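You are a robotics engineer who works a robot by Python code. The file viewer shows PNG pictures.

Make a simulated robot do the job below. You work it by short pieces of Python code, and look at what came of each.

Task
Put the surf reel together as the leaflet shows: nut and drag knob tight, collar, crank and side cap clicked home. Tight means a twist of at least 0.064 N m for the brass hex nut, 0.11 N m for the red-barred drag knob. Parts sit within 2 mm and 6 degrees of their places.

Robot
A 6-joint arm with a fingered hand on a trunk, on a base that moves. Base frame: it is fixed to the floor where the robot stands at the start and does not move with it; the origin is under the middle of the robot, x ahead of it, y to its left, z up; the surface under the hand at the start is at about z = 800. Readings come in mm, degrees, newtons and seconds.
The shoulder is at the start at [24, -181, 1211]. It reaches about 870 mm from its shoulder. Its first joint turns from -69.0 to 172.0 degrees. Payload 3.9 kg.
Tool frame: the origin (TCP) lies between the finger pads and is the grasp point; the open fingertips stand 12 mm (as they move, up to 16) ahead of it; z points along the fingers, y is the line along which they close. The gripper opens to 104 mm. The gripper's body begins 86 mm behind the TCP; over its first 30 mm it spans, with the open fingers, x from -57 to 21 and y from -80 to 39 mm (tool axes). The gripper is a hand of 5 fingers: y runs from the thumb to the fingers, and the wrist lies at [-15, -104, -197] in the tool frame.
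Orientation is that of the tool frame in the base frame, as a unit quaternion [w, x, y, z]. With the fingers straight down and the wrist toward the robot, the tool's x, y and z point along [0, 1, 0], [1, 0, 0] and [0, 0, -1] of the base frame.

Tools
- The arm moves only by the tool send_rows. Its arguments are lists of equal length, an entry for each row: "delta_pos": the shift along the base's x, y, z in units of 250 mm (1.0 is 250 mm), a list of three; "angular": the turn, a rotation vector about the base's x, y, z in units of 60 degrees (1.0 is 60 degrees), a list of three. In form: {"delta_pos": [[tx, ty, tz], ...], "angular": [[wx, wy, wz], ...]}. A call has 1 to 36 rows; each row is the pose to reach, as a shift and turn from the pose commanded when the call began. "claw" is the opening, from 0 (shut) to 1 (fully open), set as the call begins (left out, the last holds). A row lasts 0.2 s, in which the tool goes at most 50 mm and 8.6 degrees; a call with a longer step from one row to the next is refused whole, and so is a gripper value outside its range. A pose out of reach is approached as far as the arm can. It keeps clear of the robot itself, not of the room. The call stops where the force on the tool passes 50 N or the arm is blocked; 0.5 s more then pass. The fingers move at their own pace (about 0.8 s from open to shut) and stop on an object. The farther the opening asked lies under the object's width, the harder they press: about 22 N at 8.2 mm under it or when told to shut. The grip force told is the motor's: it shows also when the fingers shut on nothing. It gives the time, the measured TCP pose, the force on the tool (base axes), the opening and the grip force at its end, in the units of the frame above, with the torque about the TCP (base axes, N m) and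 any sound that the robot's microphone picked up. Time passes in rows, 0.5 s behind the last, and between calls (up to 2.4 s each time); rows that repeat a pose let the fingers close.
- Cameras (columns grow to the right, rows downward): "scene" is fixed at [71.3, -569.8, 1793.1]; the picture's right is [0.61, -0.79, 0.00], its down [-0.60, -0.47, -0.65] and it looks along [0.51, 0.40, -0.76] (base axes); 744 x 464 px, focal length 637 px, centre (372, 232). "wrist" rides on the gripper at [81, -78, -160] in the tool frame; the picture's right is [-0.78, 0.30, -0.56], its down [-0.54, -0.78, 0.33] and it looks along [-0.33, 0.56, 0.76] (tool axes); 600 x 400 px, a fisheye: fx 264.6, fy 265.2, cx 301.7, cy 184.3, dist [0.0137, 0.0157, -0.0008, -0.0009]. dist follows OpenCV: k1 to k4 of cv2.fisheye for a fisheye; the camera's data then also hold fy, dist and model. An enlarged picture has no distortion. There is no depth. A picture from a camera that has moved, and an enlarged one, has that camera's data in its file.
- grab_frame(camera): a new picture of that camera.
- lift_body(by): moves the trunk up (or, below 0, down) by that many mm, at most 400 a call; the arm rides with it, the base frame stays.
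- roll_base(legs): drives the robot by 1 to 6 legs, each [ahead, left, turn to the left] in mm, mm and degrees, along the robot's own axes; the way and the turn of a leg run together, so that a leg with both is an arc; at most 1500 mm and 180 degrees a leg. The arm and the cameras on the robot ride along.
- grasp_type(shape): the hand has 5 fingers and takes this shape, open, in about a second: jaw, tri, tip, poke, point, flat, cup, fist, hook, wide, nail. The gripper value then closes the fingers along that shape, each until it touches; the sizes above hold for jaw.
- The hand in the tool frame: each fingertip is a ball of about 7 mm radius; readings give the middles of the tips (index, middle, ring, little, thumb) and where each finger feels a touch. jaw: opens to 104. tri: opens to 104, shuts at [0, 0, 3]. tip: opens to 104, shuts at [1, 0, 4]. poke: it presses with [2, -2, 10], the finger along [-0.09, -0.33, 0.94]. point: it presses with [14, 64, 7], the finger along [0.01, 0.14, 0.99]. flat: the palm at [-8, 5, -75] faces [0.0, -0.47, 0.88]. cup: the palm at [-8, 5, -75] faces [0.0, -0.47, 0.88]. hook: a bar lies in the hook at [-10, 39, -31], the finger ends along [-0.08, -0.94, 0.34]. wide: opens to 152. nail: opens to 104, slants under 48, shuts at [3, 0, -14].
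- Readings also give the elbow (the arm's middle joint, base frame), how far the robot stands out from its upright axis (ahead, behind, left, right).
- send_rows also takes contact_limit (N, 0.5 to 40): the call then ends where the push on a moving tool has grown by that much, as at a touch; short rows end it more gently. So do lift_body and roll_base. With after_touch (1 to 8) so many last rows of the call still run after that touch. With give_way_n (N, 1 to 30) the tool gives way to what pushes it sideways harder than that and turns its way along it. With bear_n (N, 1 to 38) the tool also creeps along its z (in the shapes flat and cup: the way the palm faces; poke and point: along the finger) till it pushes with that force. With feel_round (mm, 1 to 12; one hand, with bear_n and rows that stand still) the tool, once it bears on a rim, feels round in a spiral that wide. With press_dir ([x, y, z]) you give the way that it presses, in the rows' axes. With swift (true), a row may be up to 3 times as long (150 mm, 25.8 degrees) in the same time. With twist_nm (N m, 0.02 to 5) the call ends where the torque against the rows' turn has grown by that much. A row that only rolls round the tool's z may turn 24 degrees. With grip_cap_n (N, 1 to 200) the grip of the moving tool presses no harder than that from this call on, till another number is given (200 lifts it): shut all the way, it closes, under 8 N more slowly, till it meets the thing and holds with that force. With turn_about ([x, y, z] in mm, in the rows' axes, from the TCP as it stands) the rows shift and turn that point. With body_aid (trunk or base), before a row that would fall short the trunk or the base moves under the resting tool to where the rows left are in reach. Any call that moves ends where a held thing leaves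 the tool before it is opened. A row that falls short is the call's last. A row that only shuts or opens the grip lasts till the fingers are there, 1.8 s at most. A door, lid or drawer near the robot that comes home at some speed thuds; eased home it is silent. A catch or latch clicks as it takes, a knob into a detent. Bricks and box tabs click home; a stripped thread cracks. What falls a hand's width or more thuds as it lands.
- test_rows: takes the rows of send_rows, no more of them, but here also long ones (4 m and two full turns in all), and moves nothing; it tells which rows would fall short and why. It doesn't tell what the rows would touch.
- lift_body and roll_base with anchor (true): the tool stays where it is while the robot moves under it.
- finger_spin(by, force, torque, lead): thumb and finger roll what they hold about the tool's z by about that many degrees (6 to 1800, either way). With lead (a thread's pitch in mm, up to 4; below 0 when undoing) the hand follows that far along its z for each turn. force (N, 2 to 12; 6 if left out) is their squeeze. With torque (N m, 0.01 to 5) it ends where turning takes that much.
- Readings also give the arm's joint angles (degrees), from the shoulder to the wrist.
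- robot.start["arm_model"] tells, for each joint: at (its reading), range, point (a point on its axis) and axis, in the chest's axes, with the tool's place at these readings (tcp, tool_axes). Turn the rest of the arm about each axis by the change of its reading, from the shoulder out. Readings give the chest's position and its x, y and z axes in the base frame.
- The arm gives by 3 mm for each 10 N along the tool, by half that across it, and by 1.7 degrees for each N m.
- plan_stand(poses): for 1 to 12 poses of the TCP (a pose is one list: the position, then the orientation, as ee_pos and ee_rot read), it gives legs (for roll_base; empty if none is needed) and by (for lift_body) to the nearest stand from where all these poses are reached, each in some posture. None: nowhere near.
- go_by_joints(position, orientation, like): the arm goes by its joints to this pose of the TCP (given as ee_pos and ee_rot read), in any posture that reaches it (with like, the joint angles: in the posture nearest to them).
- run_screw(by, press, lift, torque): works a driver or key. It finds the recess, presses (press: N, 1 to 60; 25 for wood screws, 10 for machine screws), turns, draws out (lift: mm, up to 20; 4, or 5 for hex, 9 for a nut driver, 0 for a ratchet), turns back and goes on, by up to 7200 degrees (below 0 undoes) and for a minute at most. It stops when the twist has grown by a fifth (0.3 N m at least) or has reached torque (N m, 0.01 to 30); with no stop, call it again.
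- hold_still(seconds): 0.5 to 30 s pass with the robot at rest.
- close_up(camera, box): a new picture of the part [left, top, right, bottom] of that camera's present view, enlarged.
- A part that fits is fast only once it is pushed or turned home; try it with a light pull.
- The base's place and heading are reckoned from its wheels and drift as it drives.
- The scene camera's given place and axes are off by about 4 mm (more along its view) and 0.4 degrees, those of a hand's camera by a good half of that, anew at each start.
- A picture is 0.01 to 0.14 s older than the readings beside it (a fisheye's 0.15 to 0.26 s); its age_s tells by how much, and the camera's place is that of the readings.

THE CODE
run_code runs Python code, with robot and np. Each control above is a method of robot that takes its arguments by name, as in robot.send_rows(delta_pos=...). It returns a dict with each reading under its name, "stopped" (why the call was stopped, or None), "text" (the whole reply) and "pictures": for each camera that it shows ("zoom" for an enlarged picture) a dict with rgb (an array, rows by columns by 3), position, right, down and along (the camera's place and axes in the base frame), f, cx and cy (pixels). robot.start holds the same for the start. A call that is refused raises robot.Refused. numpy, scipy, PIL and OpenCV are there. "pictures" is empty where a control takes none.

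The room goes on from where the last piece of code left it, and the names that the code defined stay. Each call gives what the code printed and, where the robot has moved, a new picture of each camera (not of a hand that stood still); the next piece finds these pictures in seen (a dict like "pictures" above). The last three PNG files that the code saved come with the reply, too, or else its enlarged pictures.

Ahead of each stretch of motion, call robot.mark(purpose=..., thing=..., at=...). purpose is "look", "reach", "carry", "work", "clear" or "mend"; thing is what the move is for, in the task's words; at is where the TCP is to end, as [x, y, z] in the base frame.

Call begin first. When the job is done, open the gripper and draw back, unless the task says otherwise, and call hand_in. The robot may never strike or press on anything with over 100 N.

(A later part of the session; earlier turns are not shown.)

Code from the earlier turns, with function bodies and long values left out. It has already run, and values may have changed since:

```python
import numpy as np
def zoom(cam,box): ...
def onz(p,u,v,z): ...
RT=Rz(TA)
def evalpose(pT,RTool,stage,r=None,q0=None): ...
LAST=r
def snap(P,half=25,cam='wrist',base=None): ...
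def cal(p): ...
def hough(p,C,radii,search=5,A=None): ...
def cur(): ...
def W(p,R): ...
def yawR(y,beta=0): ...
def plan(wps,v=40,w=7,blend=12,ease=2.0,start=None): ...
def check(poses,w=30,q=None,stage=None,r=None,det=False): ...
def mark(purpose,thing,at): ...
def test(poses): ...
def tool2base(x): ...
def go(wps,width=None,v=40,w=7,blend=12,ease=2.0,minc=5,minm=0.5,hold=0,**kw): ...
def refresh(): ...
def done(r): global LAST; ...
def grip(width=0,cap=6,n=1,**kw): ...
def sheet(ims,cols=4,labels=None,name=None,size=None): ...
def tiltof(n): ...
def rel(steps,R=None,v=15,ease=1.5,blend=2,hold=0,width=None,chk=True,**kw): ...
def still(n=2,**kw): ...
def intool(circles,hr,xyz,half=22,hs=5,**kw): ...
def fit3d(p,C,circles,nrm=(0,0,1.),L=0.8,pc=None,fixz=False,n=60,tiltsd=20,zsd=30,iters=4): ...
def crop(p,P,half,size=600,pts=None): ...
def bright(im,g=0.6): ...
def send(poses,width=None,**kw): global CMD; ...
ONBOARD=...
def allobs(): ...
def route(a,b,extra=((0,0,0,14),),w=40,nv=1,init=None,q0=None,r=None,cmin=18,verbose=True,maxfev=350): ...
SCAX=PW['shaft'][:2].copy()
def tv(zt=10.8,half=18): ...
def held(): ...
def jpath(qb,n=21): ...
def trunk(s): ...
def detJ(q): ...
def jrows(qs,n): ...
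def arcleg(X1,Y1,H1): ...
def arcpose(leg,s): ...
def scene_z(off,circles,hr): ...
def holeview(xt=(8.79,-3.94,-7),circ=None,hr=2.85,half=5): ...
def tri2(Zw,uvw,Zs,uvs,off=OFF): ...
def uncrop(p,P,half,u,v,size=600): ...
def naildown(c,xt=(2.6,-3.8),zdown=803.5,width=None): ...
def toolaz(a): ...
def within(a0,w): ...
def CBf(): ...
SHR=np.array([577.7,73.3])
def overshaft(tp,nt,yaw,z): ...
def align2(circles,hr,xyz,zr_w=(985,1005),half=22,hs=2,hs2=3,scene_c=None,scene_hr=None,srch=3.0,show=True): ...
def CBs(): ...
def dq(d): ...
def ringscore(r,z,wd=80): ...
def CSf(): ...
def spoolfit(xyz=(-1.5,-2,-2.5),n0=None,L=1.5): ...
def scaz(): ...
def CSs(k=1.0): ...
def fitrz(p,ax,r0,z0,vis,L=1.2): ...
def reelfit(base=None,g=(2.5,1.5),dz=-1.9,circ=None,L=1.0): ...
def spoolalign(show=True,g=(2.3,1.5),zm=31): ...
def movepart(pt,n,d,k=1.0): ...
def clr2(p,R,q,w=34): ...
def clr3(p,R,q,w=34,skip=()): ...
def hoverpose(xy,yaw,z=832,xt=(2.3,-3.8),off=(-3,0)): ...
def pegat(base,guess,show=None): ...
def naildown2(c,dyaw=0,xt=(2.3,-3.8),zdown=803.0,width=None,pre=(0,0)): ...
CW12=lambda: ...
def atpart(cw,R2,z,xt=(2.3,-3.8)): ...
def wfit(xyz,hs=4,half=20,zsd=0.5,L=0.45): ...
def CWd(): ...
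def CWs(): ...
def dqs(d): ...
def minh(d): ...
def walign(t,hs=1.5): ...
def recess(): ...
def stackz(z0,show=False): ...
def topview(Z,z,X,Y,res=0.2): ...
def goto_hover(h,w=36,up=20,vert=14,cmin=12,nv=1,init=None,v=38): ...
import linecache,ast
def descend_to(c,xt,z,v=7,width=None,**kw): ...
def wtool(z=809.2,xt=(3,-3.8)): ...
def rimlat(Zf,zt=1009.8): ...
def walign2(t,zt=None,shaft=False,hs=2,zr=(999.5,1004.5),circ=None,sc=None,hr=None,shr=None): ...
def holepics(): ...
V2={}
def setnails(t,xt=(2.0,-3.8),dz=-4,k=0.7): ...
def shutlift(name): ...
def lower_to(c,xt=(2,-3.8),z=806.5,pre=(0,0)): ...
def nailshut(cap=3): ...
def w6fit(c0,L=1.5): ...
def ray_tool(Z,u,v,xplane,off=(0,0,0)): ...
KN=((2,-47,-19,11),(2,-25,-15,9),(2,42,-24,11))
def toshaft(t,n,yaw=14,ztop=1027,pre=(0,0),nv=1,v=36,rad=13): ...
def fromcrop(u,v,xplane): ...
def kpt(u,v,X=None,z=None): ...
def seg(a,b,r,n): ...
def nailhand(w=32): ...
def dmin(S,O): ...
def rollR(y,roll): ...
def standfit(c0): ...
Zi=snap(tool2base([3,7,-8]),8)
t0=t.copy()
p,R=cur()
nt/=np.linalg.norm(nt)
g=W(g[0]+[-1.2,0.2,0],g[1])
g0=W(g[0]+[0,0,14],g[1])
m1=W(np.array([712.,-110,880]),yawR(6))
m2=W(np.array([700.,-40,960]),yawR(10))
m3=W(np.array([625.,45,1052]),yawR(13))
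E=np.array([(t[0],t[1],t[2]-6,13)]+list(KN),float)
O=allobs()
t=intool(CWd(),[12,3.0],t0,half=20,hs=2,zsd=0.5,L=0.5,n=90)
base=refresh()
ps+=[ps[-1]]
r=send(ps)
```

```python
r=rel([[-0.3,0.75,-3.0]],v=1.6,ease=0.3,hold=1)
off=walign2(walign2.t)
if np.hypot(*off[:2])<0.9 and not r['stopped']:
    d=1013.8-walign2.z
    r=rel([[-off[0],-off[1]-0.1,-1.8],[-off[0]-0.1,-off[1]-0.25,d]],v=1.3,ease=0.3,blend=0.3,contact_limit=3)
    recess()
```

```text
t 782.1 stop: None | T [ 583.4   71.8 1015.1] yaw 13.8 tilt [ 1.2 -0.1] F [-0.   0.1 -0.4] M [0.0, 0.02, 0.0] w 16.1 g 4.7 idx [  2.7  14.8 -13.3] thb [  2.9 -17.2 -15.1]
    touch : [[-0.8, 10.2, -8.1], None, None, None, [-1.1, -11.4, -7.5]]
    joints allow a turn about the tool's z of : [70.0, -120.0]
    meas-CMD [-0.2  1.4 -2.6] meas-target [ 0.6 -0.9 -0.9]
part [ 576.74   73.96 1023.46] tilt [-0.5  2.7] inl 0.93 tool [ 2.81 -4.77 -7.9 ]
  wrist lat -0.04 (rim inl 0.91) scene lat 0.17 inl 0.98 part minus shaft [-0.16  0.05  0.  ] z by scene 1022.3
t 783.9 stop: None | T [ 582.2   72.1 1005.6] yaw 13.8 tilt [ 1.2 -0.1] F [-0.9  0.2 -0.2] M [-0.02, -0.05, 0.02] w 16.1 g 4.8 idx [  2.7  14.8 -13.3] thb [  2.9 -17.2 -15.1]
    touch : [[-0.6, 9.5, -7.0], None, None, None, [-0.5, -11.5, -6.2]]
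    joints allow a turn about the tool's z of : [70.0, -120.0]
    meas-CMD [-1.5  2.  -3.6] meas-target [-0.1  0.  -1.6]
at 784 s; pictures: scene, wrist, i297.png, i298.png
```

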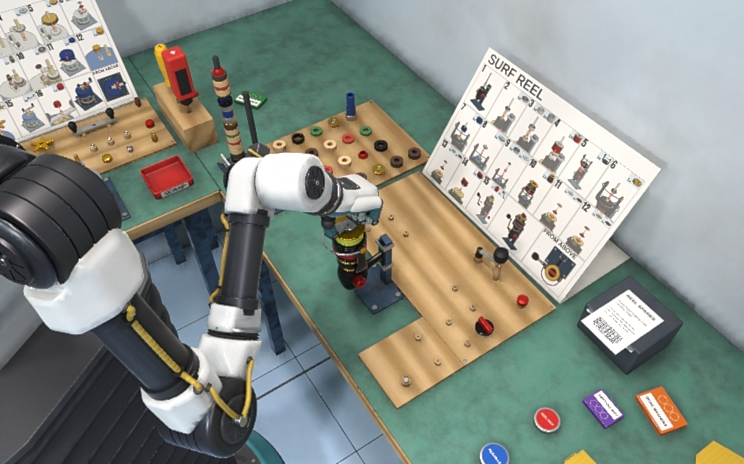

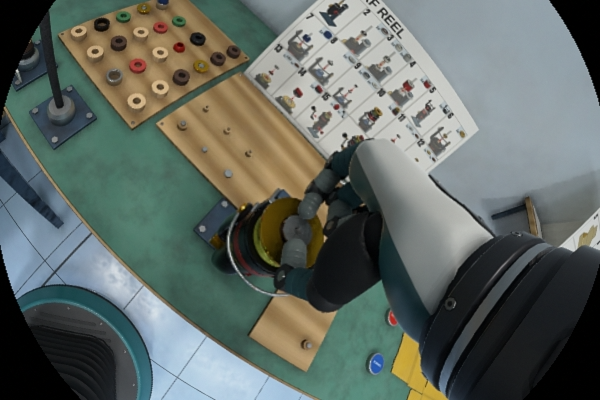

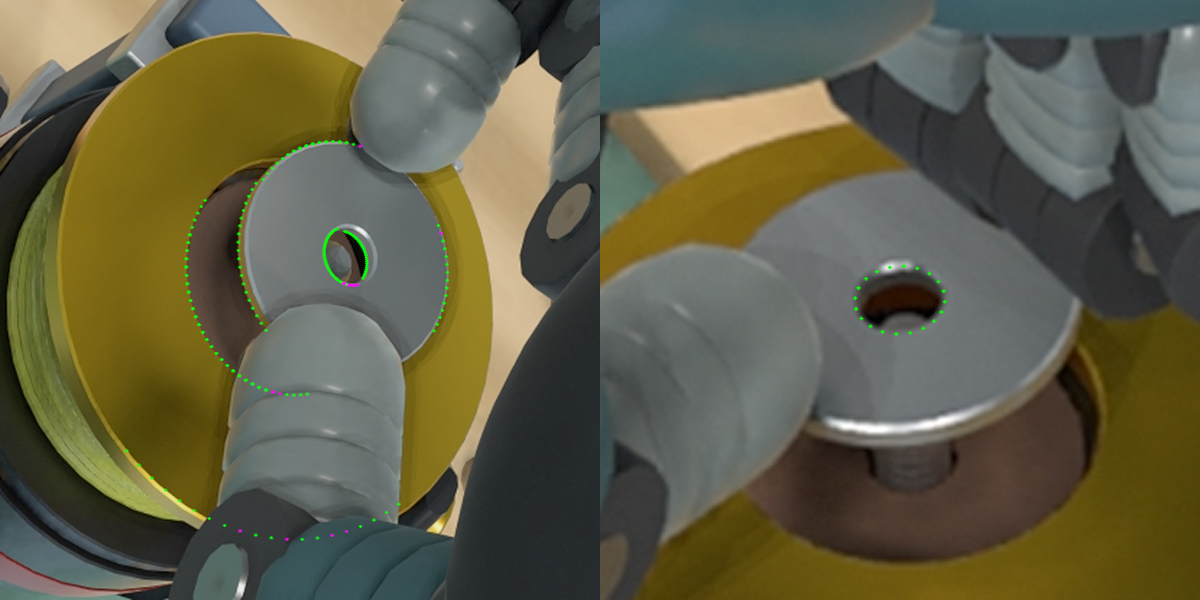

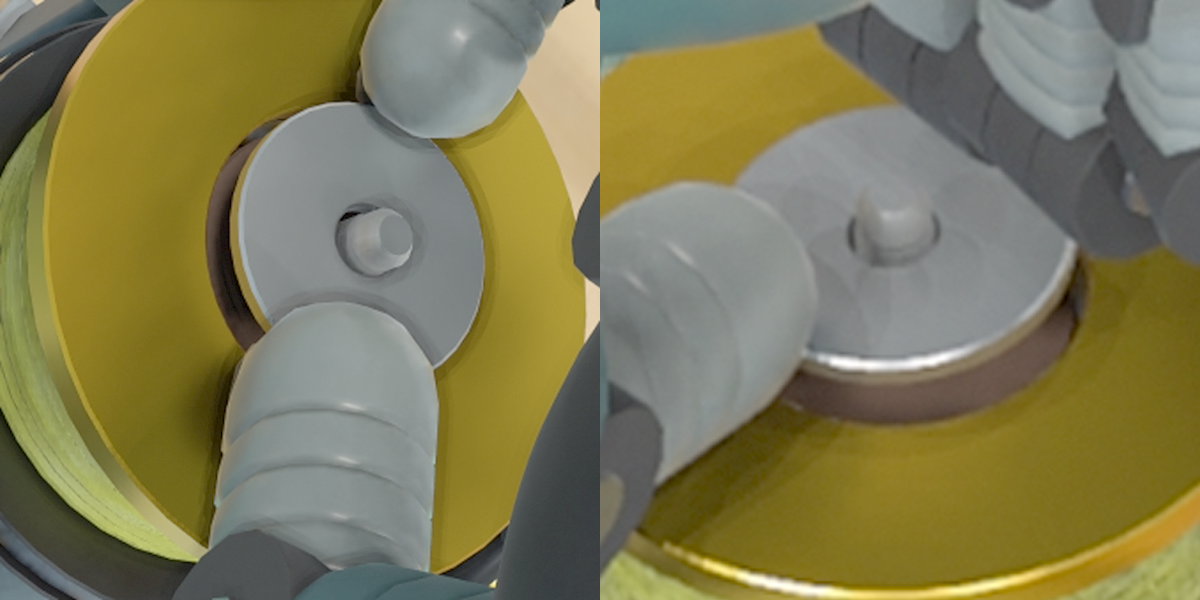

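```python
p,R=cur();mark('clear','steel washer',p+[0,0,20])
r=grip(32,200,1);recess();stackz(1007.5)
Zk=snap(RT@np.array([741,-112,820]),26,'scene')
sheet([bright(V2['knob3']['rgb'],0.6),bright(V2['knob2']['rgb'],0.6),bright(crop(Zk,RT@np.array([741,-112,820]),26,600),0.6)],3)
z14=zoom('scene',[440,165,480,205]);z16=zoom('scene',[535,250,580,295]);z17=zoom('scene',[497,205,545,253])
sheet([z14['rgb'],z16['rgb'],z17['rgb']],3)
```

```text
t 785.2 stop: None | T [ 582.2   72.2 1005.6] yaw 13.9 tilt [ 1.1 -0.1] F [-0.7 -0.2 -0.3] M [-0.02, 0.01, -0.03] w 32.0 g 0.0 idx [  2.2  22.7 -14. ] thb [  2.8 -23.9 -14.9]
    mean force : [-0.1, 0.12, -0.06]
    joints allow a turn about the tool's z of : [70.0, -120.0]
rim z 1009.70 washer z 1007.60 depth 2.10
at 785 s; pictures: scene, wrist, i299.png, i300.png, i301.png
```

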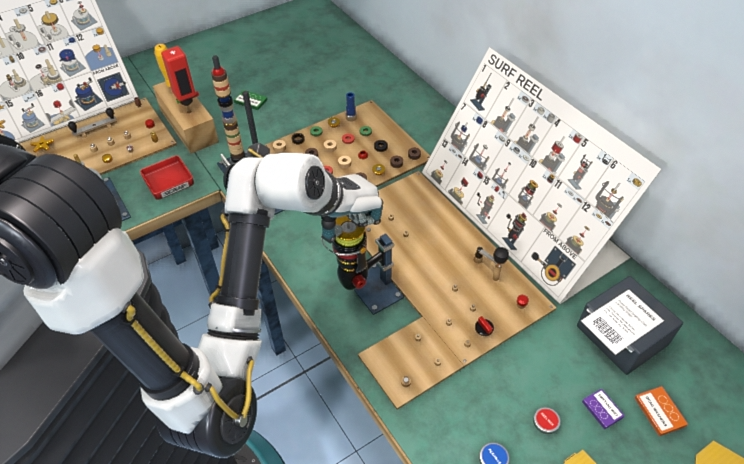

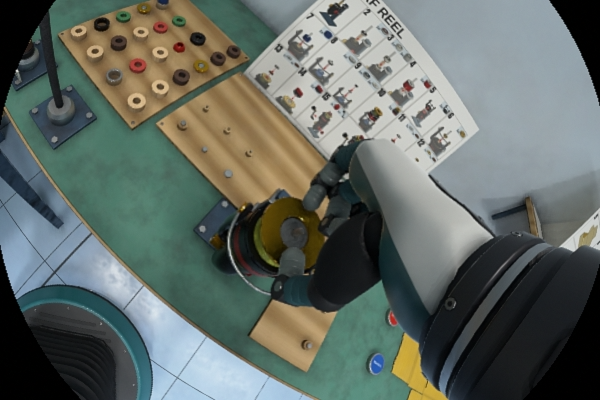

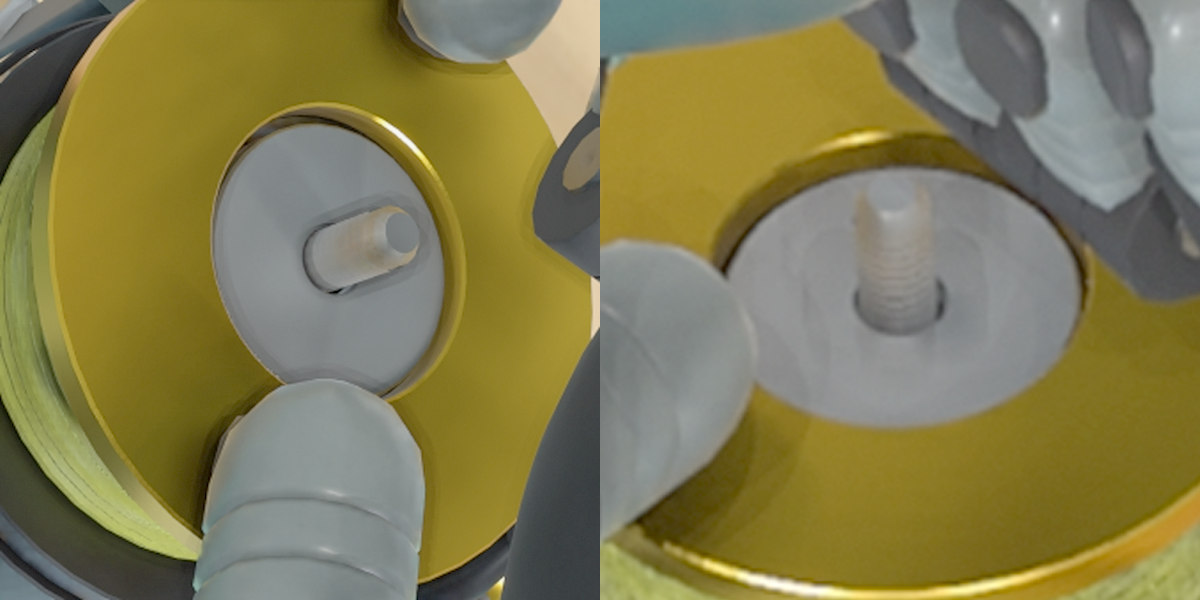

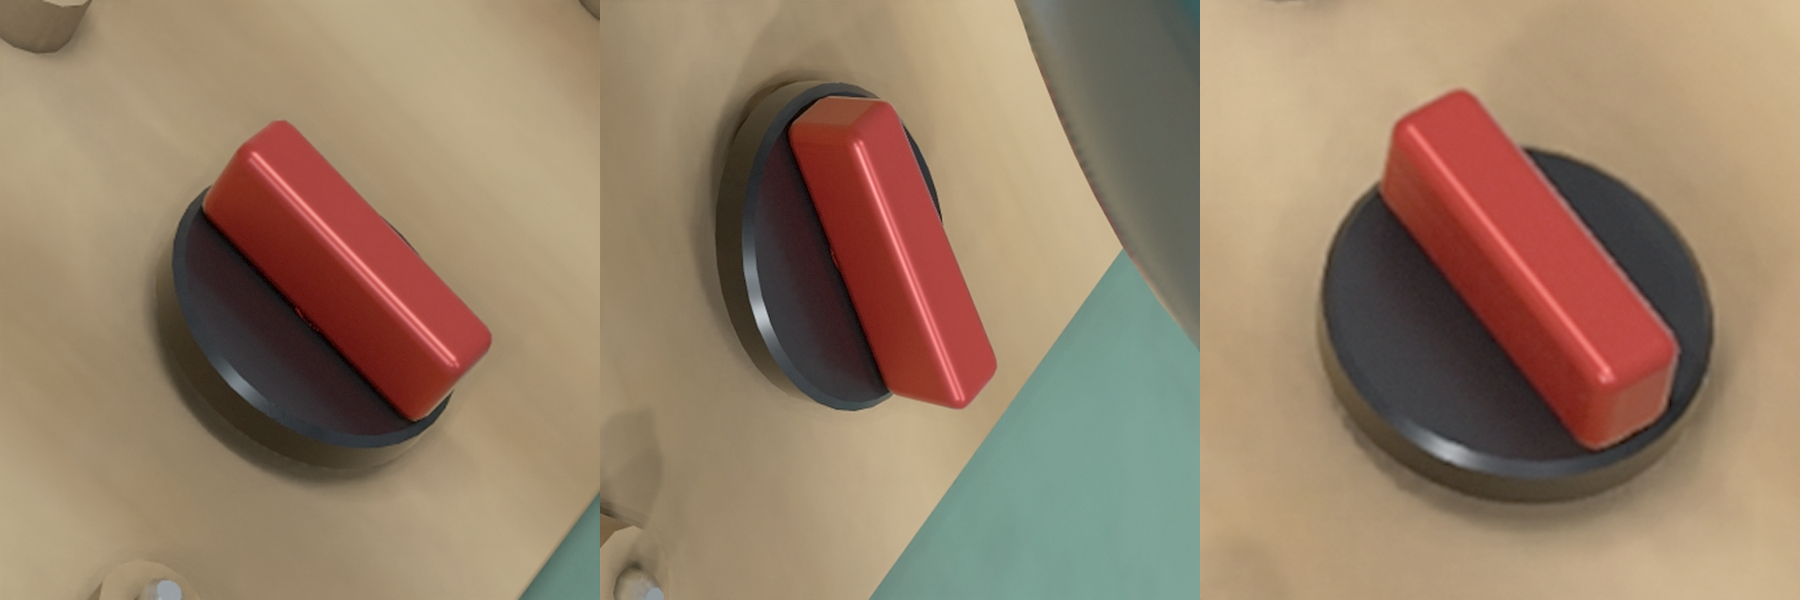

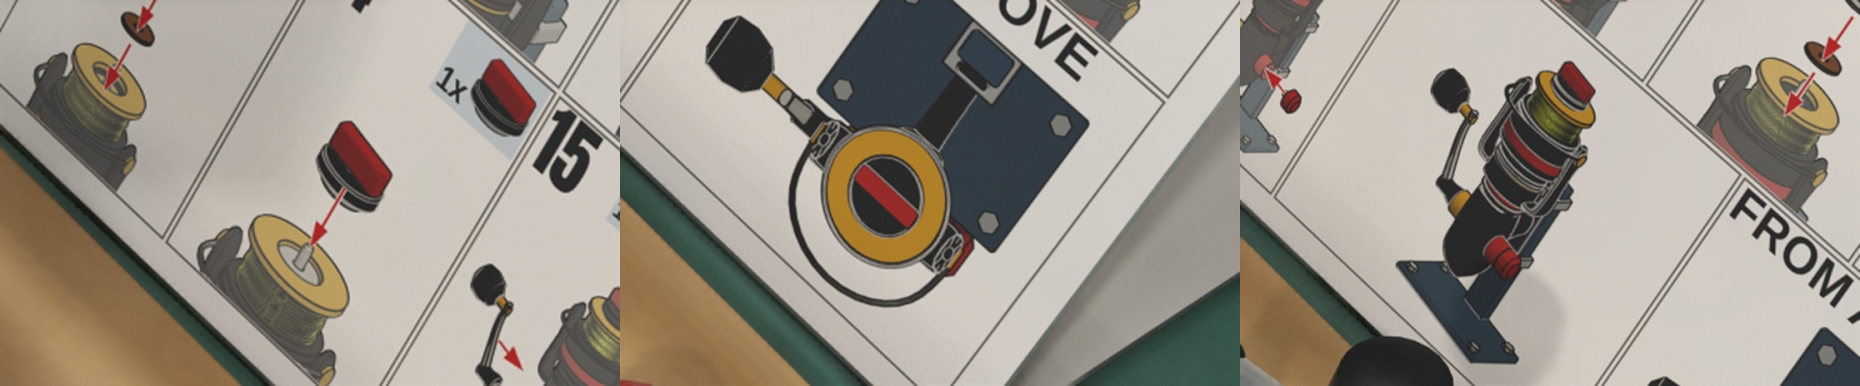

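```python
ks=sorted([k for k in linecache.cache if k.startswith('code') and k[4:].isdigit()],key=lambda k:int(k[4:]))
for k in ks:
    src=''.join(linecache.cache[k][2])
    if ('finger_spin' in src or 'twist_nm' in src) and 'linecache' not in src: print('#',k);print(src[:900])
for z in (1022,1035):
    s='';q0=np.array(LAST['joint angles'],float)
    for rng in (range(10,151,10),range(0,-101,-10)):
        q=q0.copy()
        for y in rng:
            R_=yawR(y);p_=np.r_[SHR,z]-R_@[2,-4.4,0];m,c_,q2,cc=evalpose(p_,R_,10,q0=q)
            if m>-50: q=q2
            s+=' %d:%.0f'%(y,m)
        s+='\n'
    print(z,s)
```

```text
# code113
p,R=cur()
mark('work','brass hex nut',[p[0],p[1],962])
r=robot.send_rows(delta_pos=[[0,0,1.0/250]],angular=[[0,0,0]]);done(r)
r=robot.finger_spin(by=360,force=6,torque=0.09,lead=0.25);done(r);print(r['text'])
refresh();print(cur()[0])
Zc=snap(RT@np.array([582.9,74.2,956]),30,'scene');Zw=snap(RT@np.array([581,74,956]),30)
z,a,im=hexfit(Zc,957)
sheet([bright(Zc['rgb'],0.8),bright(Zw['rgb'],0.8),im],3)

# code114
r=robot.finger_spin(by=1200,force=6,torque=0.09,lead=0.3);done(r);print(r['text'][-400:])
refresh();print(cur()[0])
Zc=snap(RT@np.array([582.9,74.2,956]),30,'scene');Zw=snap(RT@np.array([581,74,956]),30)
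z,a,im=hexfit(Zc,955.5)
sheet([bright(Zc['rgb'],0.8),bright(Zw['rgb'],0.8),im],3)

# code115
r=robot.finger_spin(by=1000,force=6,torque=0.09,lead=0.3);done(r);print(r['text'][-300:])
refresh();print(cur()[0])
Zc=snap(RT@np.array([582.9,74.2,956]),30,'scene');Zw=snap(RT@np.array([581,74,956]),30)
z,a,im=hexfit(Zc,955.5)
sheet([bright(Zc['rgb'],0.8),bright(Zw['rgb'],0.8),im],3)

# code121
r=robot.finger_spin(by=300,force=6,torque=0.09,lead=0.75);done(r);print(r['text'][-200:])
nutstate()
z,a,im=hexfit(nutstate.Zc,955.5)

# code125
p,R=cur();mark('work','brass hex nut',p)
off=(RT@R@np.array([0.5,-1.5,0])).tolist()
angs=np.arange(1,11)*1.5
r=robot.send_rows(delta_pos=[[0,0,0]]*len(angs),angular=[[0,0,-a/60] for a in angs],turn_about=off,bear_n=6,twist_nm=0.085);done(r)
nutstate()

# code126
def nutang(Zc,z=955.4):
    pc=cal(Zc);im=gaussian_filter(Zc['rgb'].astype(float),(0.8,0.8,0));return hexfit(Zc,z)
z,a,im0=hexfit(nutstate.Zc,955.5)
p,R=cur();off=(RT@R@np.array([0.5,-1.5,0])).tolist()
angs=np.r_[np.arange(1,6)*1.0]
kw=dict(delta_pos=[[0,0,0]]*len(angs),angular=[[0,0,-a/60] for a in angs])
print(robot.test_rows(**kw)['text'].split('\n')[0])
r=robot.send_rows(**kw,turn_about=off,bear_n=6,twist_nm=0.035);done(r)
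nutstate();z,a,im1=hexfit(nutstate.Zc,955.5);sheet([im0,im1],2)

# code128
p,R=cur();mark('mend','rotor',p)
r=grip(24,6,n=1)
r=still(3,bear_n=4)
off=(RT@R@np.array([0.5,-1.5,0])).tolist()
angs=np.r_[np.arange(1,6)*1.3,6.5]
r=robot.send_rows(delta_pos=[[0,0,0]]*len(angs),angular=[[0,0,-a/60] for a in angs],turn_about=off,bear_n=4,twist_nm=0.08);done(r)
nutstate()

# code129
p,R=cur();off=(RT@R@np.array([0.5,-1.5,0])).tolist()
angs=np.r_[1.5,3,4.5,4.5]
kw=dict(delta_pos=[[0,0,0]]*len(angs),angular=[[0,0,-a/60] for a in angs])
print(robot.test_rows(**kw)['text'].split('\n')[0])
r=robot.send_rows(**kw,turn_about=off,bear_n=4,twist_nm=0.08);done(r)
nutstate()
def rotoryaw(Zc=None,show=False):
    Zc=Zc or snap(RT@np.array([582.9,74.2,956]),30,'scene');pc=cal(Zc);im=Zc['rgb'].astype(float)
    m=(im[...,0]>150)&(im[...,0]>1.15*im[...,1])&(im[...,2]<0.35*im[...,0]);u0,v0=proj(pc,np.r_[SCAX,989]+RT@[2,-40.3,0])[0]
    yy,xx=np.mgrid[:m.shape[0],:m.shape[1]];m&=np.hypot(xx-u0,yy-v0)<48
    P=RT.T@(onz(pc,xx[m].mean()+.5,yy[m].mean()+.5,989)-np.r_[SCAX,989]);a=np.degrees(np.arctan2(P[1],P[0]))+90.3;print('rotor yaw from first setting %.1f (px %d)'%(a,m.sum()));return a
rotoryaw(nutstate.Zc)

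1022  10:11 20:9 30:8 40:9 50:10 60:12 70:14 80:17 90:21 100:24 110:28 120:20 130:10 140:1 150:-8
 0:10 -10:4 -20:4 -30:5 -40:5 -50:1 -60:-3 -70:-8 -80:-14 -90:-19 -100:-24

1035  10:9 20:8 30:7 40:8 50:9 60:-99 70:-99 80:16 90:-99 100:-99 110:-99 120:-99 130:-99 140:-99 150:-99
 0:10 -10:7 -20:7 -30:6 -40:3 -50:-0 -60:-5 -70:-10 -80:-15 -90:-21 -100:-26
at 785 s; pictures: none, as the robot has not moved
```

```python
STAGE=13
R_=yawR(0);h=W(np.array([737.5,-112.3,862])-R_@[0.9,-4.4,0],R_)
m,c_,q,cc=evalpose(h[0]-[0,0,32],R_,13);print(m,[(k,round(v[0]),int(v[1])) for k,v in clr3(h[0]-[0,0,32],R_,q,skip=('knob',))[:3]])
mark('reach','drag knob',h[0]-[0,0,32])
p,R=cur();r=go([W(p+[0,0,20],R),W(p+[14,-12,42],yawR(13))],v=20,blend=8,ease=1.5,minc=-5)
done(robot.grasp_type(shape='tri'))
p,R=cur();h0=W(h[0]+[0,0,20],h[1]);ONBOARD.pop('knob',None)
wps=route(W(p,R),h0,extra=((0,0,5,12),(0,-35,-10,12),(0,35,-10,12)),w=30,cmin=20)
r=go(wps+[h],width=24,v=38,w=7,blend=20,ease=3,hold=1)
Z=snap(RT@np.array([737.5,-112.3,820]),30);sheet([bright(Z['rgb'],0.6)],1)
```

```text
37.81043332061957 [('crank', 63, 26), ('rotor', 64, 47), ('spool', 74, 7)]
check: rows 4 margin 8 clearance 25 ('shaft', 21) step 6 q [ -4.  31.   0. 136.  12. -97.  38.]
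t 786.5 stop: None | T [ 598.5   60.  1050.1] yaw 12.9 tilt [ 0.4 -0.1] F [0.9 0.3 0.2] M [0.0, 0.0, -0.01] w 32.2 g 0.1 idx [  2.2  22.7 -14. ] thb [  2.8 -23.9 -14.9]
    joints allow a turn about the tool's z of : [50.0, -20.0]
    meas-CMD [ 0.9  1.9 -1.1] meas-target [ 2.3 -0.2  2.5]
t 787.4 stop: None | T [ 598.6   59.5 1049.7] yaw 12.9 tilt [0.3 0.1] F [-0.8 -0.1 -0.3] M [-0.01, 0.01, -0.01] w 92.3 g 0.1 idx [ 8.4 58.1  2.9] thb [  0.7 -58.1   1.9]
route [[638.0, 39.0, 1033.0, 7.0]] len 364 pen 4 margin 13 clear 20 q2max 50
check: rows 13 margin 9 clearance 52 ('spool', 24) step 7 q [ -6.  44.   0.  84.  21. -49.  41.]
t 790.8 stop: None | T [ 740.9 -112.4  860.4] yaw 0.3 tilt [0.1 0.1] F [ 0.6 -0.1 -0.3] M [0.01, 0.0, -0.02] w 22.9 g 0.1 idx [ 7.7 19.5  4.4] thb [  0.7 -20.    3.4]
    joints allow a turn about the tool's z of : [110.0, -80.0]
    meas-CMD [-0.2  2.3 -3.1] meas-target [-1.   0.8 -1.6]
at 791 s; pictures: scene, wrist, i302.png
```

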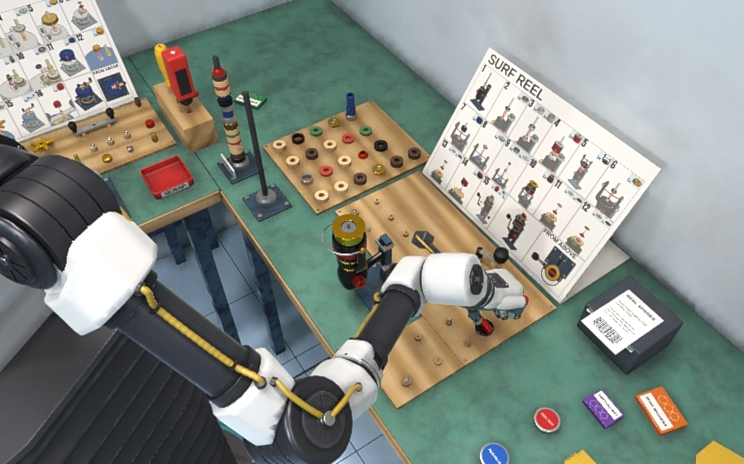

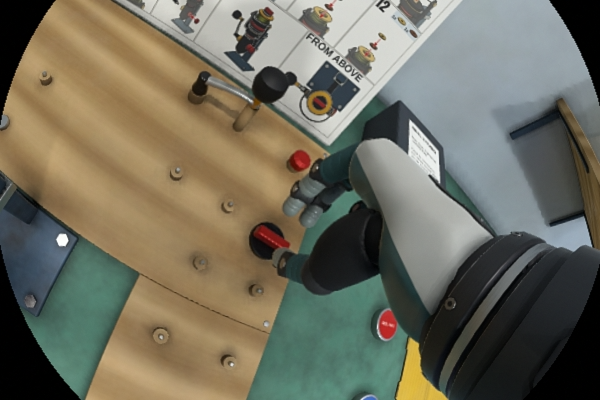

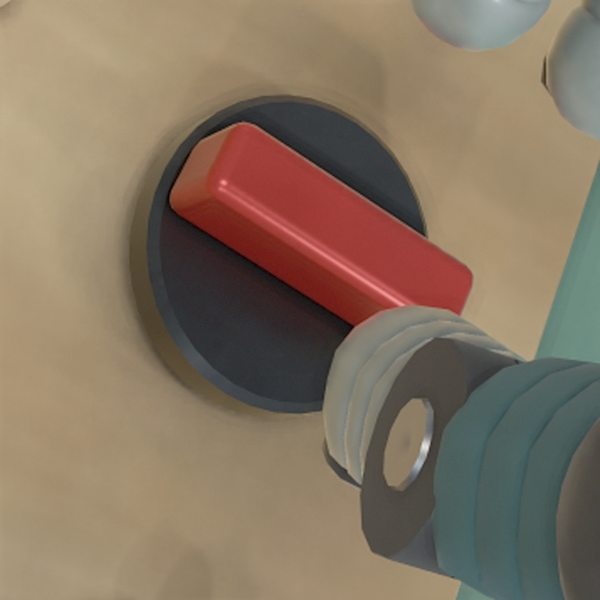

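```python
cam=toolaz(-45);p,R=cur()
def CK(): 
    cam=toolaz(-45)
    return [(17,-1,lambda th:within(cam+15,75)(th)|within(cam-125,35)(th)),(16,0,within(cam+15,55)),(17,-5.5,within(cam+5,45))]
C0=hough(cal(Z),RT@np.array([737.5,-112.3,816]),[17],4)+[0,0,1]
ck,nk,inl,o=fit3d(Z,C0,CK()[:2],fixz=True,tiltsd=0.5,L=0.7,n=120,iters=5);print(RT.T@ck,inl,fit3d.scale)
pc=cal(Z)
for z in (827,828,829,830):
    Pp=[RT.T@onz(pc,u,v,z) for u,v in ((222,187),(240,125),(473,272))];print(z,[x[:2].round(1) for x in Pp],'centre',((Pp[0]+Pp[2])/2)[:2].round(1))
print('base edge',[(RT.T@onz(pc,u,v,817))[:2].round(1) for u,v in ((171,207),(352,323))])
tvw=topview(pc,np.r_[ck[:2],828.5],22,0.07)
sheet([bright(o,0.6),bright(tvw,0.7),bright(topview(pc,ck,22,0.07),0.5)],3)
```

```text
[ 739.59230862 -111.01625406  817.        ] 0.990990990990991 0.9949005608426865
827 [array([737.3, -97. ]), array([744., -96.]), array([ 743.2, -126.6])] centre [ 740.2 -111.8]
828 [array([736.9, -96.7]), array([743.5, -95.7]), array([ 742.8, -126.1])] centre [ 739.8 -111.4]
829 [array([736.5, -96.3]), array([743.1, -95.4]), array([ 742.3, -125.6])] centre [ 739.4 -111. ]
830 [array([736.1, -96. ]), array([742.7, -95. ]), array([ 741.9, -125.2])] centre [ 739.  -110.6]
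base edge [array([736.6, -96.2]), array([ 735.4, -120. ])]
at 791 s; pictures: i303.png
```

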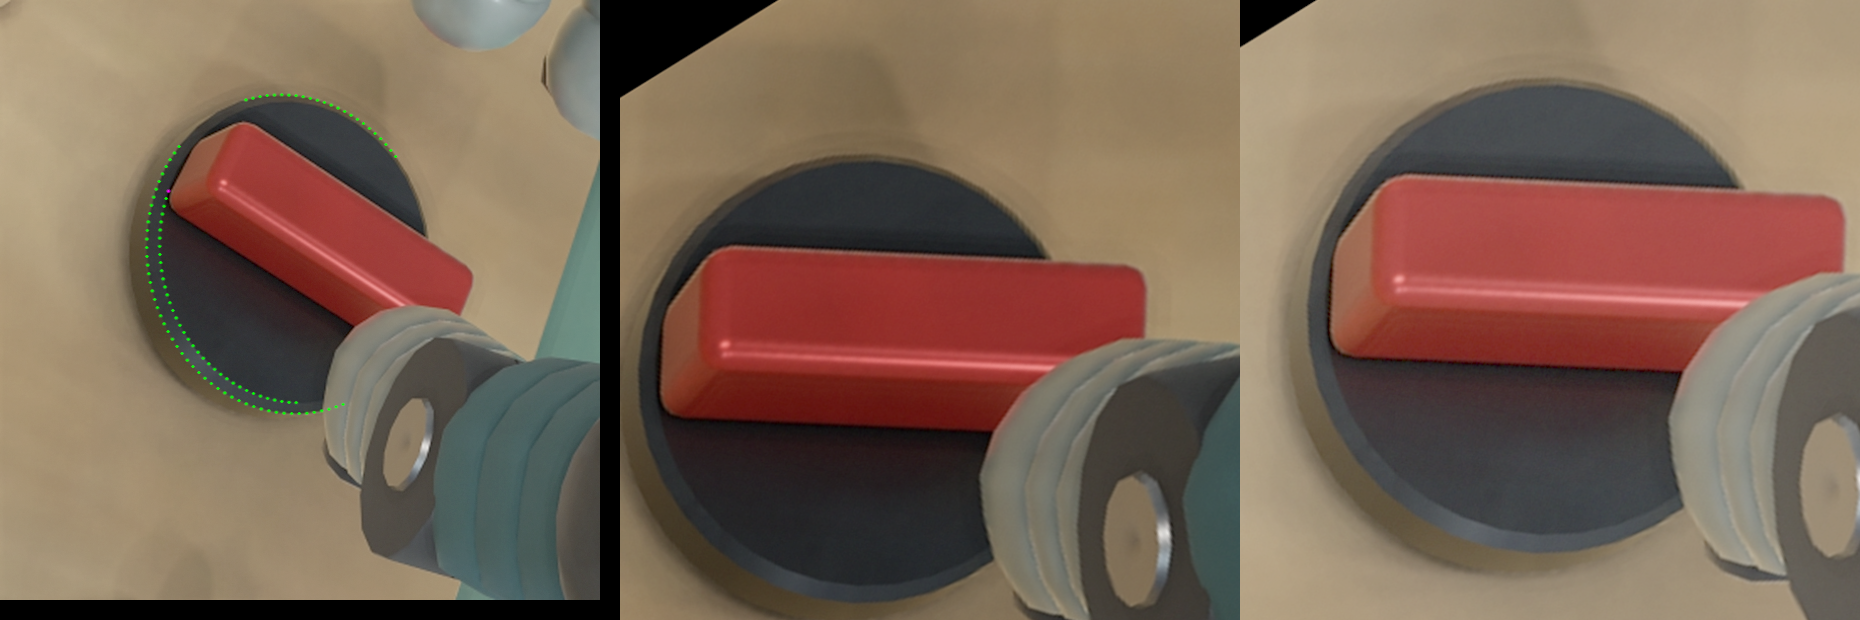

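```python
c=RT.T@ck;R2=yawR(-2.6);XT=np.array([0.6,-4.4,0])
tp_=np.r_[c[:2],0]-R2@XT
r=go([W(np.r_[tp_[:2],846],R2),W(np.r_[tp_[:2],833.5],R2)],width=17,v=7,w=3,blend=2,ease=1.2,hold=1)
def knobfit(xyz,zsd=0.5,hs=3,ts=20,circ=None,half=26):
    base=refresh();p,R=cur();C=tool2base(xyz);Z=snap(C,half,base=base)
    vis=lambda th:within(toolaz(10),62)(th)
    circ=circ or [(17,-1,vis),(16,0,within(toolaz(-10),45)),(17,-5.5,within(toolaz(-20),40))]
    best=None
    for dx in (-1.5,0,1.5):
        for dy in (-1.5,0,1.5):
            c_,n_,inl,o=fit3d(Z,C+RT@[dx,dy,0],circ,zsd=zsd,L=0.6,n=120,iters=5,tiltsd=ts)
            if best is None or inl>best[2]: best=(c_,n_,inl,o,fit3d.scale)
    t=R.T@(RT.T@best[0]-p);print('knob',(RT.T@best[0]).round(2),'tool',t.round(2),'tilt',tiltof(best[1]),'inl %.2f scale %.3f'%(best[2],best[4]))
    knobfit.im=bright(best[3],0.55);knobfit.n=best[1];knobfit.c=RT.T@best[0];knobfit.Z=Z;return t
p,R=cur();t=knobfit([0.6,-4.4,p[2]-817],ts=0.5)
sheet([knobfit.im,bright(tv(p[2]-828.5,24),0.6)],2)
```

```text
check: rows 7 margin 37 clearance 60 ('rotor', 47) step 2 q [ -3.  39.   0.  78.  16. -47.  41.]
t 792.2 stop: None | T [ 743.  -111.4  834.3] yaw -2.7 tilt [-0.5  0.1] F [ 0.3 -0.3  0.4] M [0.01, 0.02, 0.03] w 19.0 g 0.1 idx [ 9.1 15.6  3.8] thb [  0.6 -16.    3.4]
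    joints allow a turn about the tool's z of : [100.0, -80.0]
    meas-CMD [-1.2  2.7 -2.3] meas-target [-1.   0.4  0.8]
knob [ 738.33 -109.47  818.09] tool [ 0.92 -5.22 17.31] tilt [ 0.2 -0.2] inl 0.92 scale 0.984
at 792 s; pictures: scene, wrist, i304.png
```

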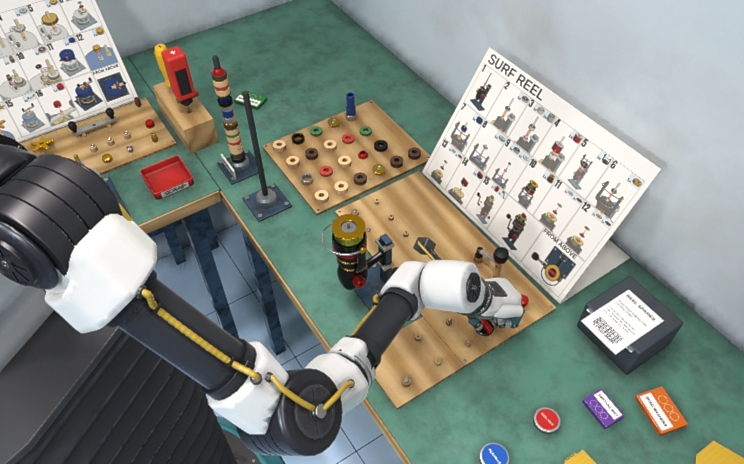

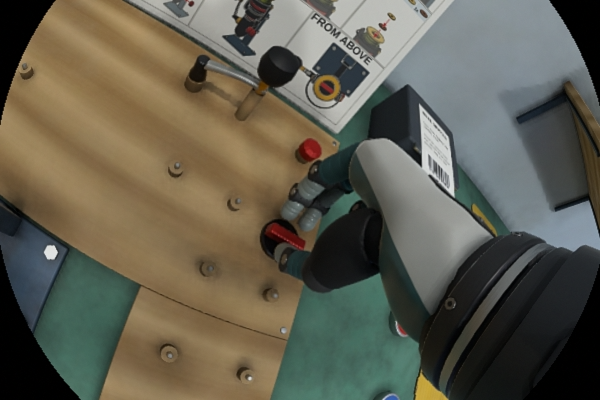

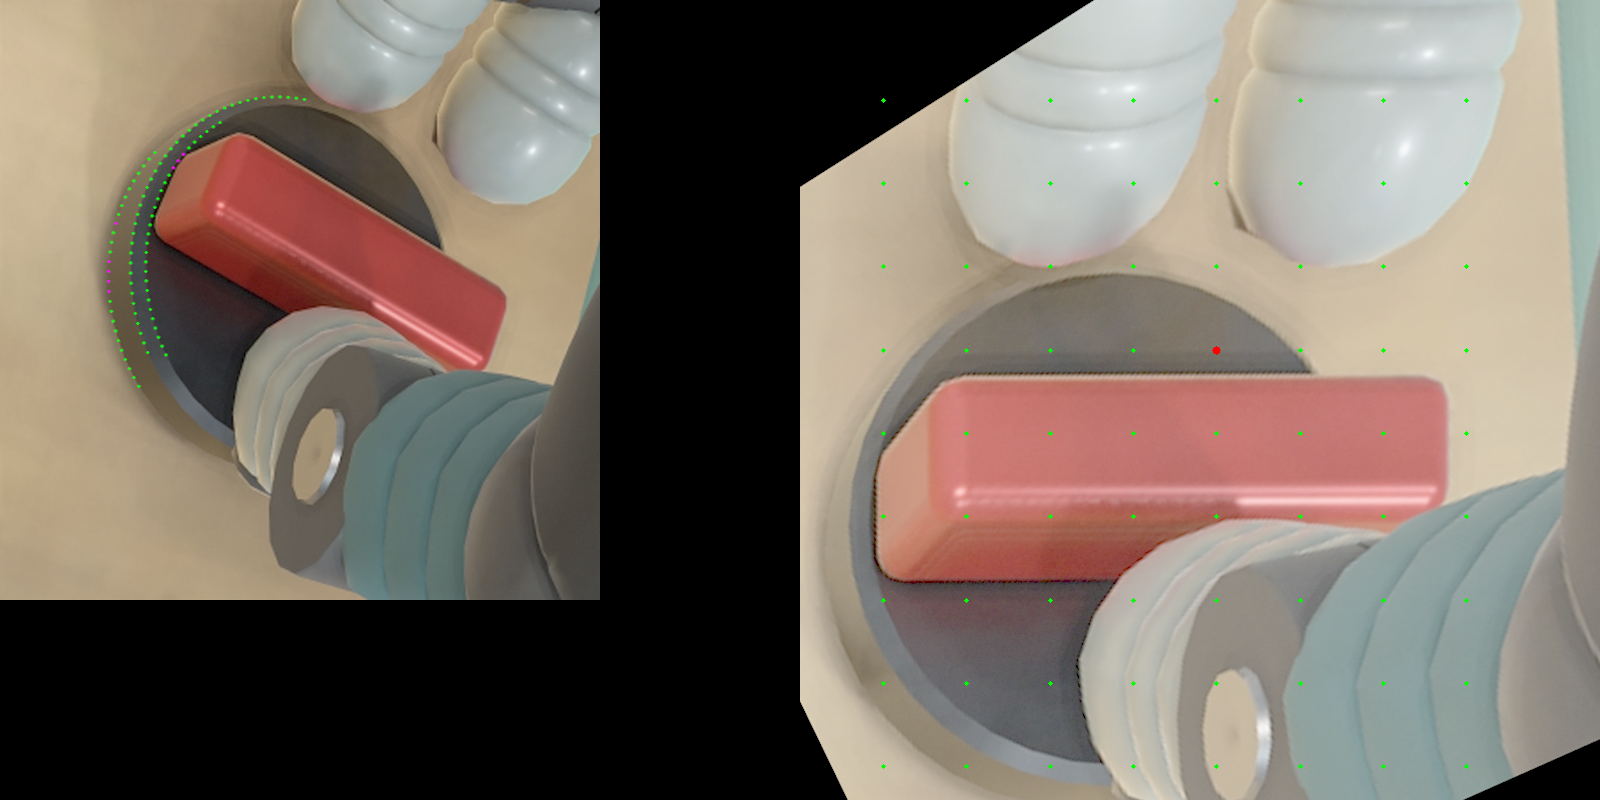

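```python
p,R=cur();e=R@np.array([0.6,-0.8,0]);e[2]=0
r=rel([e+[0,0,-3.3]],v=2,ease=0.4,width=11.5)
r=still(5,bear_n=2.2)
print(LAST['touch'],LAST['fingertips'])
Z=snap(tool2base([1,-4.4,10]),26);sheet([bright(Z['rgb'],0.6)],1)
```

```text
t 793.1 stop: None | T [ 742.8 -111.   831.4] yaw -2.8 tilt [-0.3  0.2] F [ 0.7 -0.4  0.1] M [0.0, 0.02, -0.03] w 12.8 g 10.7 idx [ 7.8 13.2  2.7] thb [ 1.9 -9.2  2.4]
    touch : [[9.3, 7.5, 3.0], [-7.7, 5.2, 2.8], None, None, [0.2, -3.4, 2.0]]
    joints allow a turn about the tool's z of : [100.0, -80.0]
    meas-CMD [-0.5  2.5 -1.9] meas-target [-0.  -0.9 -0.6]
t 794.6 stop: None | T [ 743.1 -111.8  829.9] yaw -2.8 tilt [-0.3  0.2] F [0.1 0.3 1.2] M [0.01, 0.0, -0.01] w 9.8 g 1.5 idx [ 9.1 13.   4.2] thb [  0.4 -10.1   2.2]
    mean force : [0.08, -0.17, 1.27]
    touch : [[8.8, 7.0, 4.2], [-8.2, 5.1, 4.1], None, None, [-0.2, -2.8, 2.3]]
    joints allow a turn about the tool's z of : [100.0, -80.0]
[[8.8, 7.0, 4.2], [-8.2, 5.1, 4.1], None, None, [-0.2, -2.8, 2.3]] [[9.1, 13.0, 4.2], [-9.0, 11.0, 4.2], [-25.3, -6.3, -62.4], [-37.1, -6.7, -66.9], [0.4, -10.1, 2.2]]
at 795 s; pictures: scene, wrist, i305.png
```

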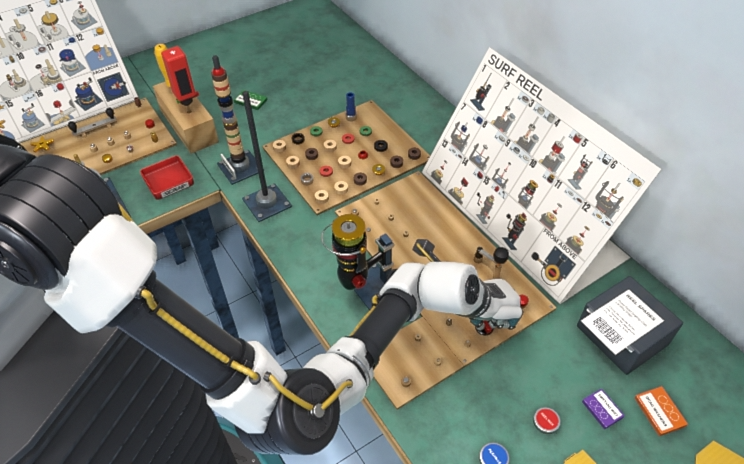

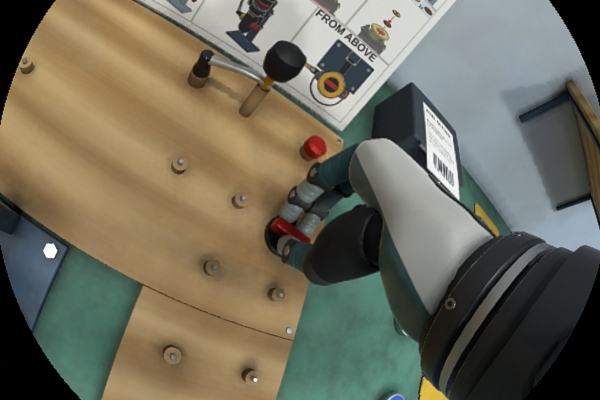

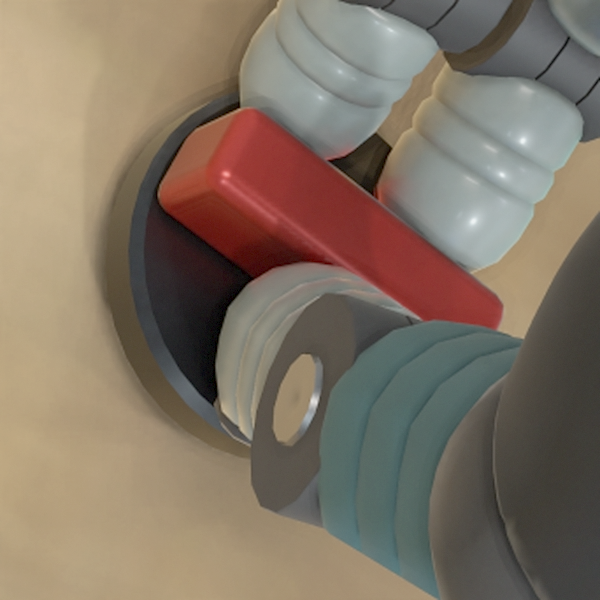

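```python
r=still(5,bear_n=4);print(LAST['touch'])
t=knobfit([0.6,-3,12.3],ts=3);im0=knobfit.im
r=grip(0,12,3);print(LAST['touch'])
mark('carry','drag knob',np.r_[SHR,1030])
r=rel([[0,0,20]],v=8,ease=1,hold=1)
t=knobfit(t)
sheet([im0,knobfit.im],2)
```

```text
t 795.9 stop: None | T [ 743.3 -112.   829.4] yaw -2.8 tilt [-0.3  0.2] F [-1.   0.1  6.1] M [0.03, 0.04, 0.01] w 11.7 g 0.0 idx [ 8.1 13.2  3.5] thb [ -0.7 -12.    1.2]
    mean force : [-0.61, -0.16, 3.33]
    touch : [[5.6, 13.8, 11.3], [-12.3, 7.7, 11.2], None, None, [3.8, -13.2, 11.1]]
    joints allow a turn about the tool's z of : [100.0, -80.0]
[[5.6, 13.8, 11.3], [-12.3, 7.7, 11.2], None, None, [3.8, -13.2, 11.1]]
knob [ 740.81 -109.35  818.01] tool [ 1.59 -2.34 12.3 ] tilt [-0.5 10.3] inl 0.82 scale 1.001
t 797.2 stop: None | T [ 742.1 -111.5  828.7] yaw -2.8 tilt [-0.1  0.2] F [-0.   0.1  5. ] M [0.01, -0.01, -0.06] w 9.5 g 11.4 idx [ 7.9 11.5  3.7] thb [ 0.3 -9.2  2.2]
    mean force : [-0.61, 0.47, 5.13]
    touch : [[8.3, 9.3, 7.4], [-7.3, 3.5, 3.1], None, None, [1.6, -6.5, 3.5]]
    joints allow a turn about the tool's z of : [100.0, -80.0]
[[8.3, 9.3, 7.4], [-7.3, 3.5, 3.1], None, None, [1.6, -6.5, 3.5]]
t 798.7 stop: None | T [ 741.9 -110.4  847.9] yaw -2.8 tilt [-0.3  0.2] F [ 0.4 -0.3 -0.2] M [0.0, -0.02, 0.03] w 9.5 g 12.2 idx [ 7.9 11.5  3.7] thb [ 0.3 -9.2  2.2]
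    touch : [[9.2, 5.7, 4.4], [-7.9, 4.3, 2.4], None, None, [-0.4, -4.1, 2.2]]
    joints allow a turn about the tool's z of : [100.0, -80.0]
    meas-CMD [-1.5  3.1 -5.4] meas-target [-0.3  1.1 -0.8]
knob [ 739.79 -109.15  837.21] tool [ 0.16 -2.8  12.3 ] tilt [0.4 0.4] inl 0.94 scale 0.987
at 799 s; pictures: scene, wrist, i306.png
```

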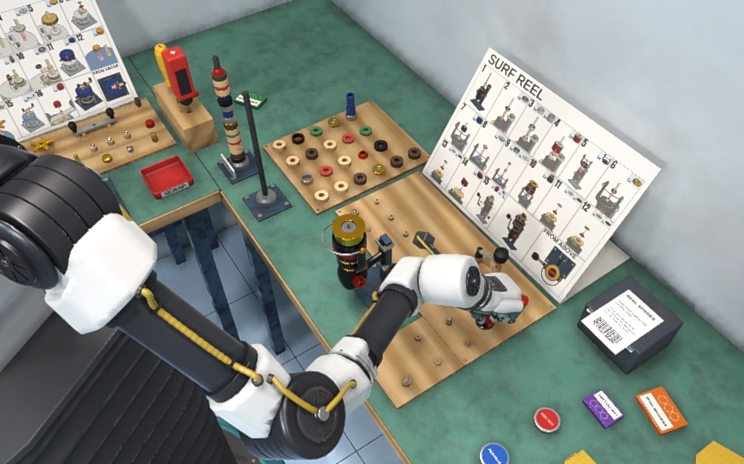

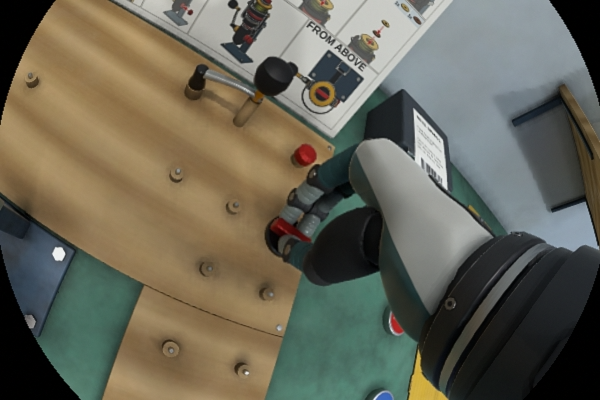

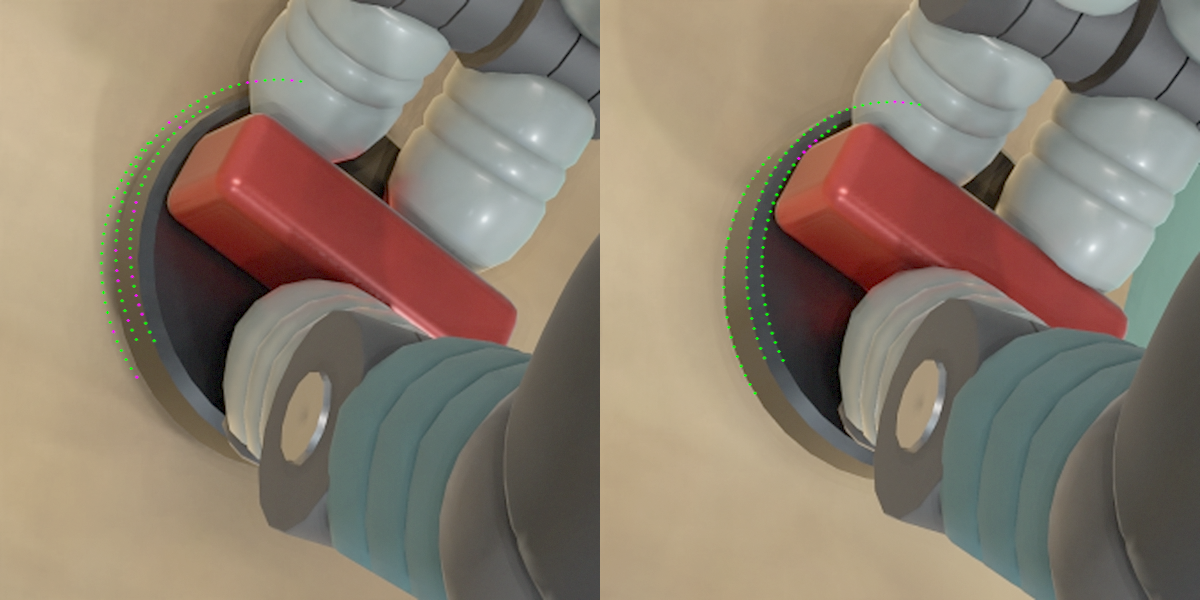

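```python
t=knobfit([0.6,-3.2,11.5]);tk=t.copy()
p,R=cur();nt=R.T@(RT.T@knobfit.n);nt=nt*0.6+np.array([0,0,-0.4]);nt/=np.linalg.norm(nt)
g=overshaft(t,nt,14,1036);g=W(g[0]+[-0.8,0.4,0],g[1]);g0=W(g[0]+[0,0,14],g[1])
m2=W(np.array([700.,-40,975]),yawR(8));m3=W(np.array([622.,47,1068]),yawR(13))
ps=plan([m2,m3,g0],v=34,w=5,blend=40,ease=2.5)+plan([g],start=g0,v=4,ease=1);ps+=[ps[-1]]
print(check(ps,w=10),test(ps))
E=np.array([(t[0]+12*np.cos(a),t[1]+12*np.sin(a),t[2]+3,6.5) for a in np.arange(0,6.28,0.785)]+[(0,-28,-10,11)],float);O=allobs()
cl=[dmin(np.c_[E[:,:3]@R_.T+p_,E[:,3]],O)[0] for p_,R_ in ps];print(np.array(cl))
if min(cl[:-6])>12:
    r=send(ps)
    t=knobfit(tk);Zc=snap(np.r_[SCAX,1028],30,'scene')
    sheet([knobfit.im,bright(crop(Zc,np.r_[SCAX,1028],30,700),0.6)],2)
```

```text
knob [ 739.49 -108.84  838.01] tool [ 0.46 -3.12 11.5 ] tilt [0.3 0.6] inl 0.95 scale 0.986
check: rows 19 margin 6 clearance 51 ('shaft', 27) step 11 q [  -2.   22.    0.  137.    6. -101.   31.]
(np.float64(5.568662623731967), np.float64(51.18343332413396), np.float64(11.021561724386174)) every row is in reach
[85.  81.3 82.6 91.5 97.1 85.3 73.  58.4 37.8 27.7 19.6 20.4 20.1 18.3
 14.9 11.5  8.2  6.6  6.6]
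t 802.7 stop: None | T [ 579.3   72.8 1045.6] yaw 13.7 tilt [0.  0.3] F [ 1.1 -0.9  0.2] M [0.01, 0.02, 0.02] w 8.7 g 11.5 idx [ 7.9 11.5  3.7] thb [ 0.3 -9.2  2.2]
    touch : [[9.2, 5.4, 2.3], [-8.1, 5.2, 3.3], None, None, [-0.8, -4.5, 3.2]]
    joints allow a turn about the tool's z of : [60.0, -20.0]
    meas-CMD [-1.5  2.9 -5.7] meas-target [-0.8 -1.2 -1.9]
knob [ 575.77   71.31 1035.06] tool [ 0.7  -3.37 11.5 ] tilt [ 2.9 -1.4] inl 0.95 scale 0.986
at 803 s; pictures: scene, wrist, i307.png
```

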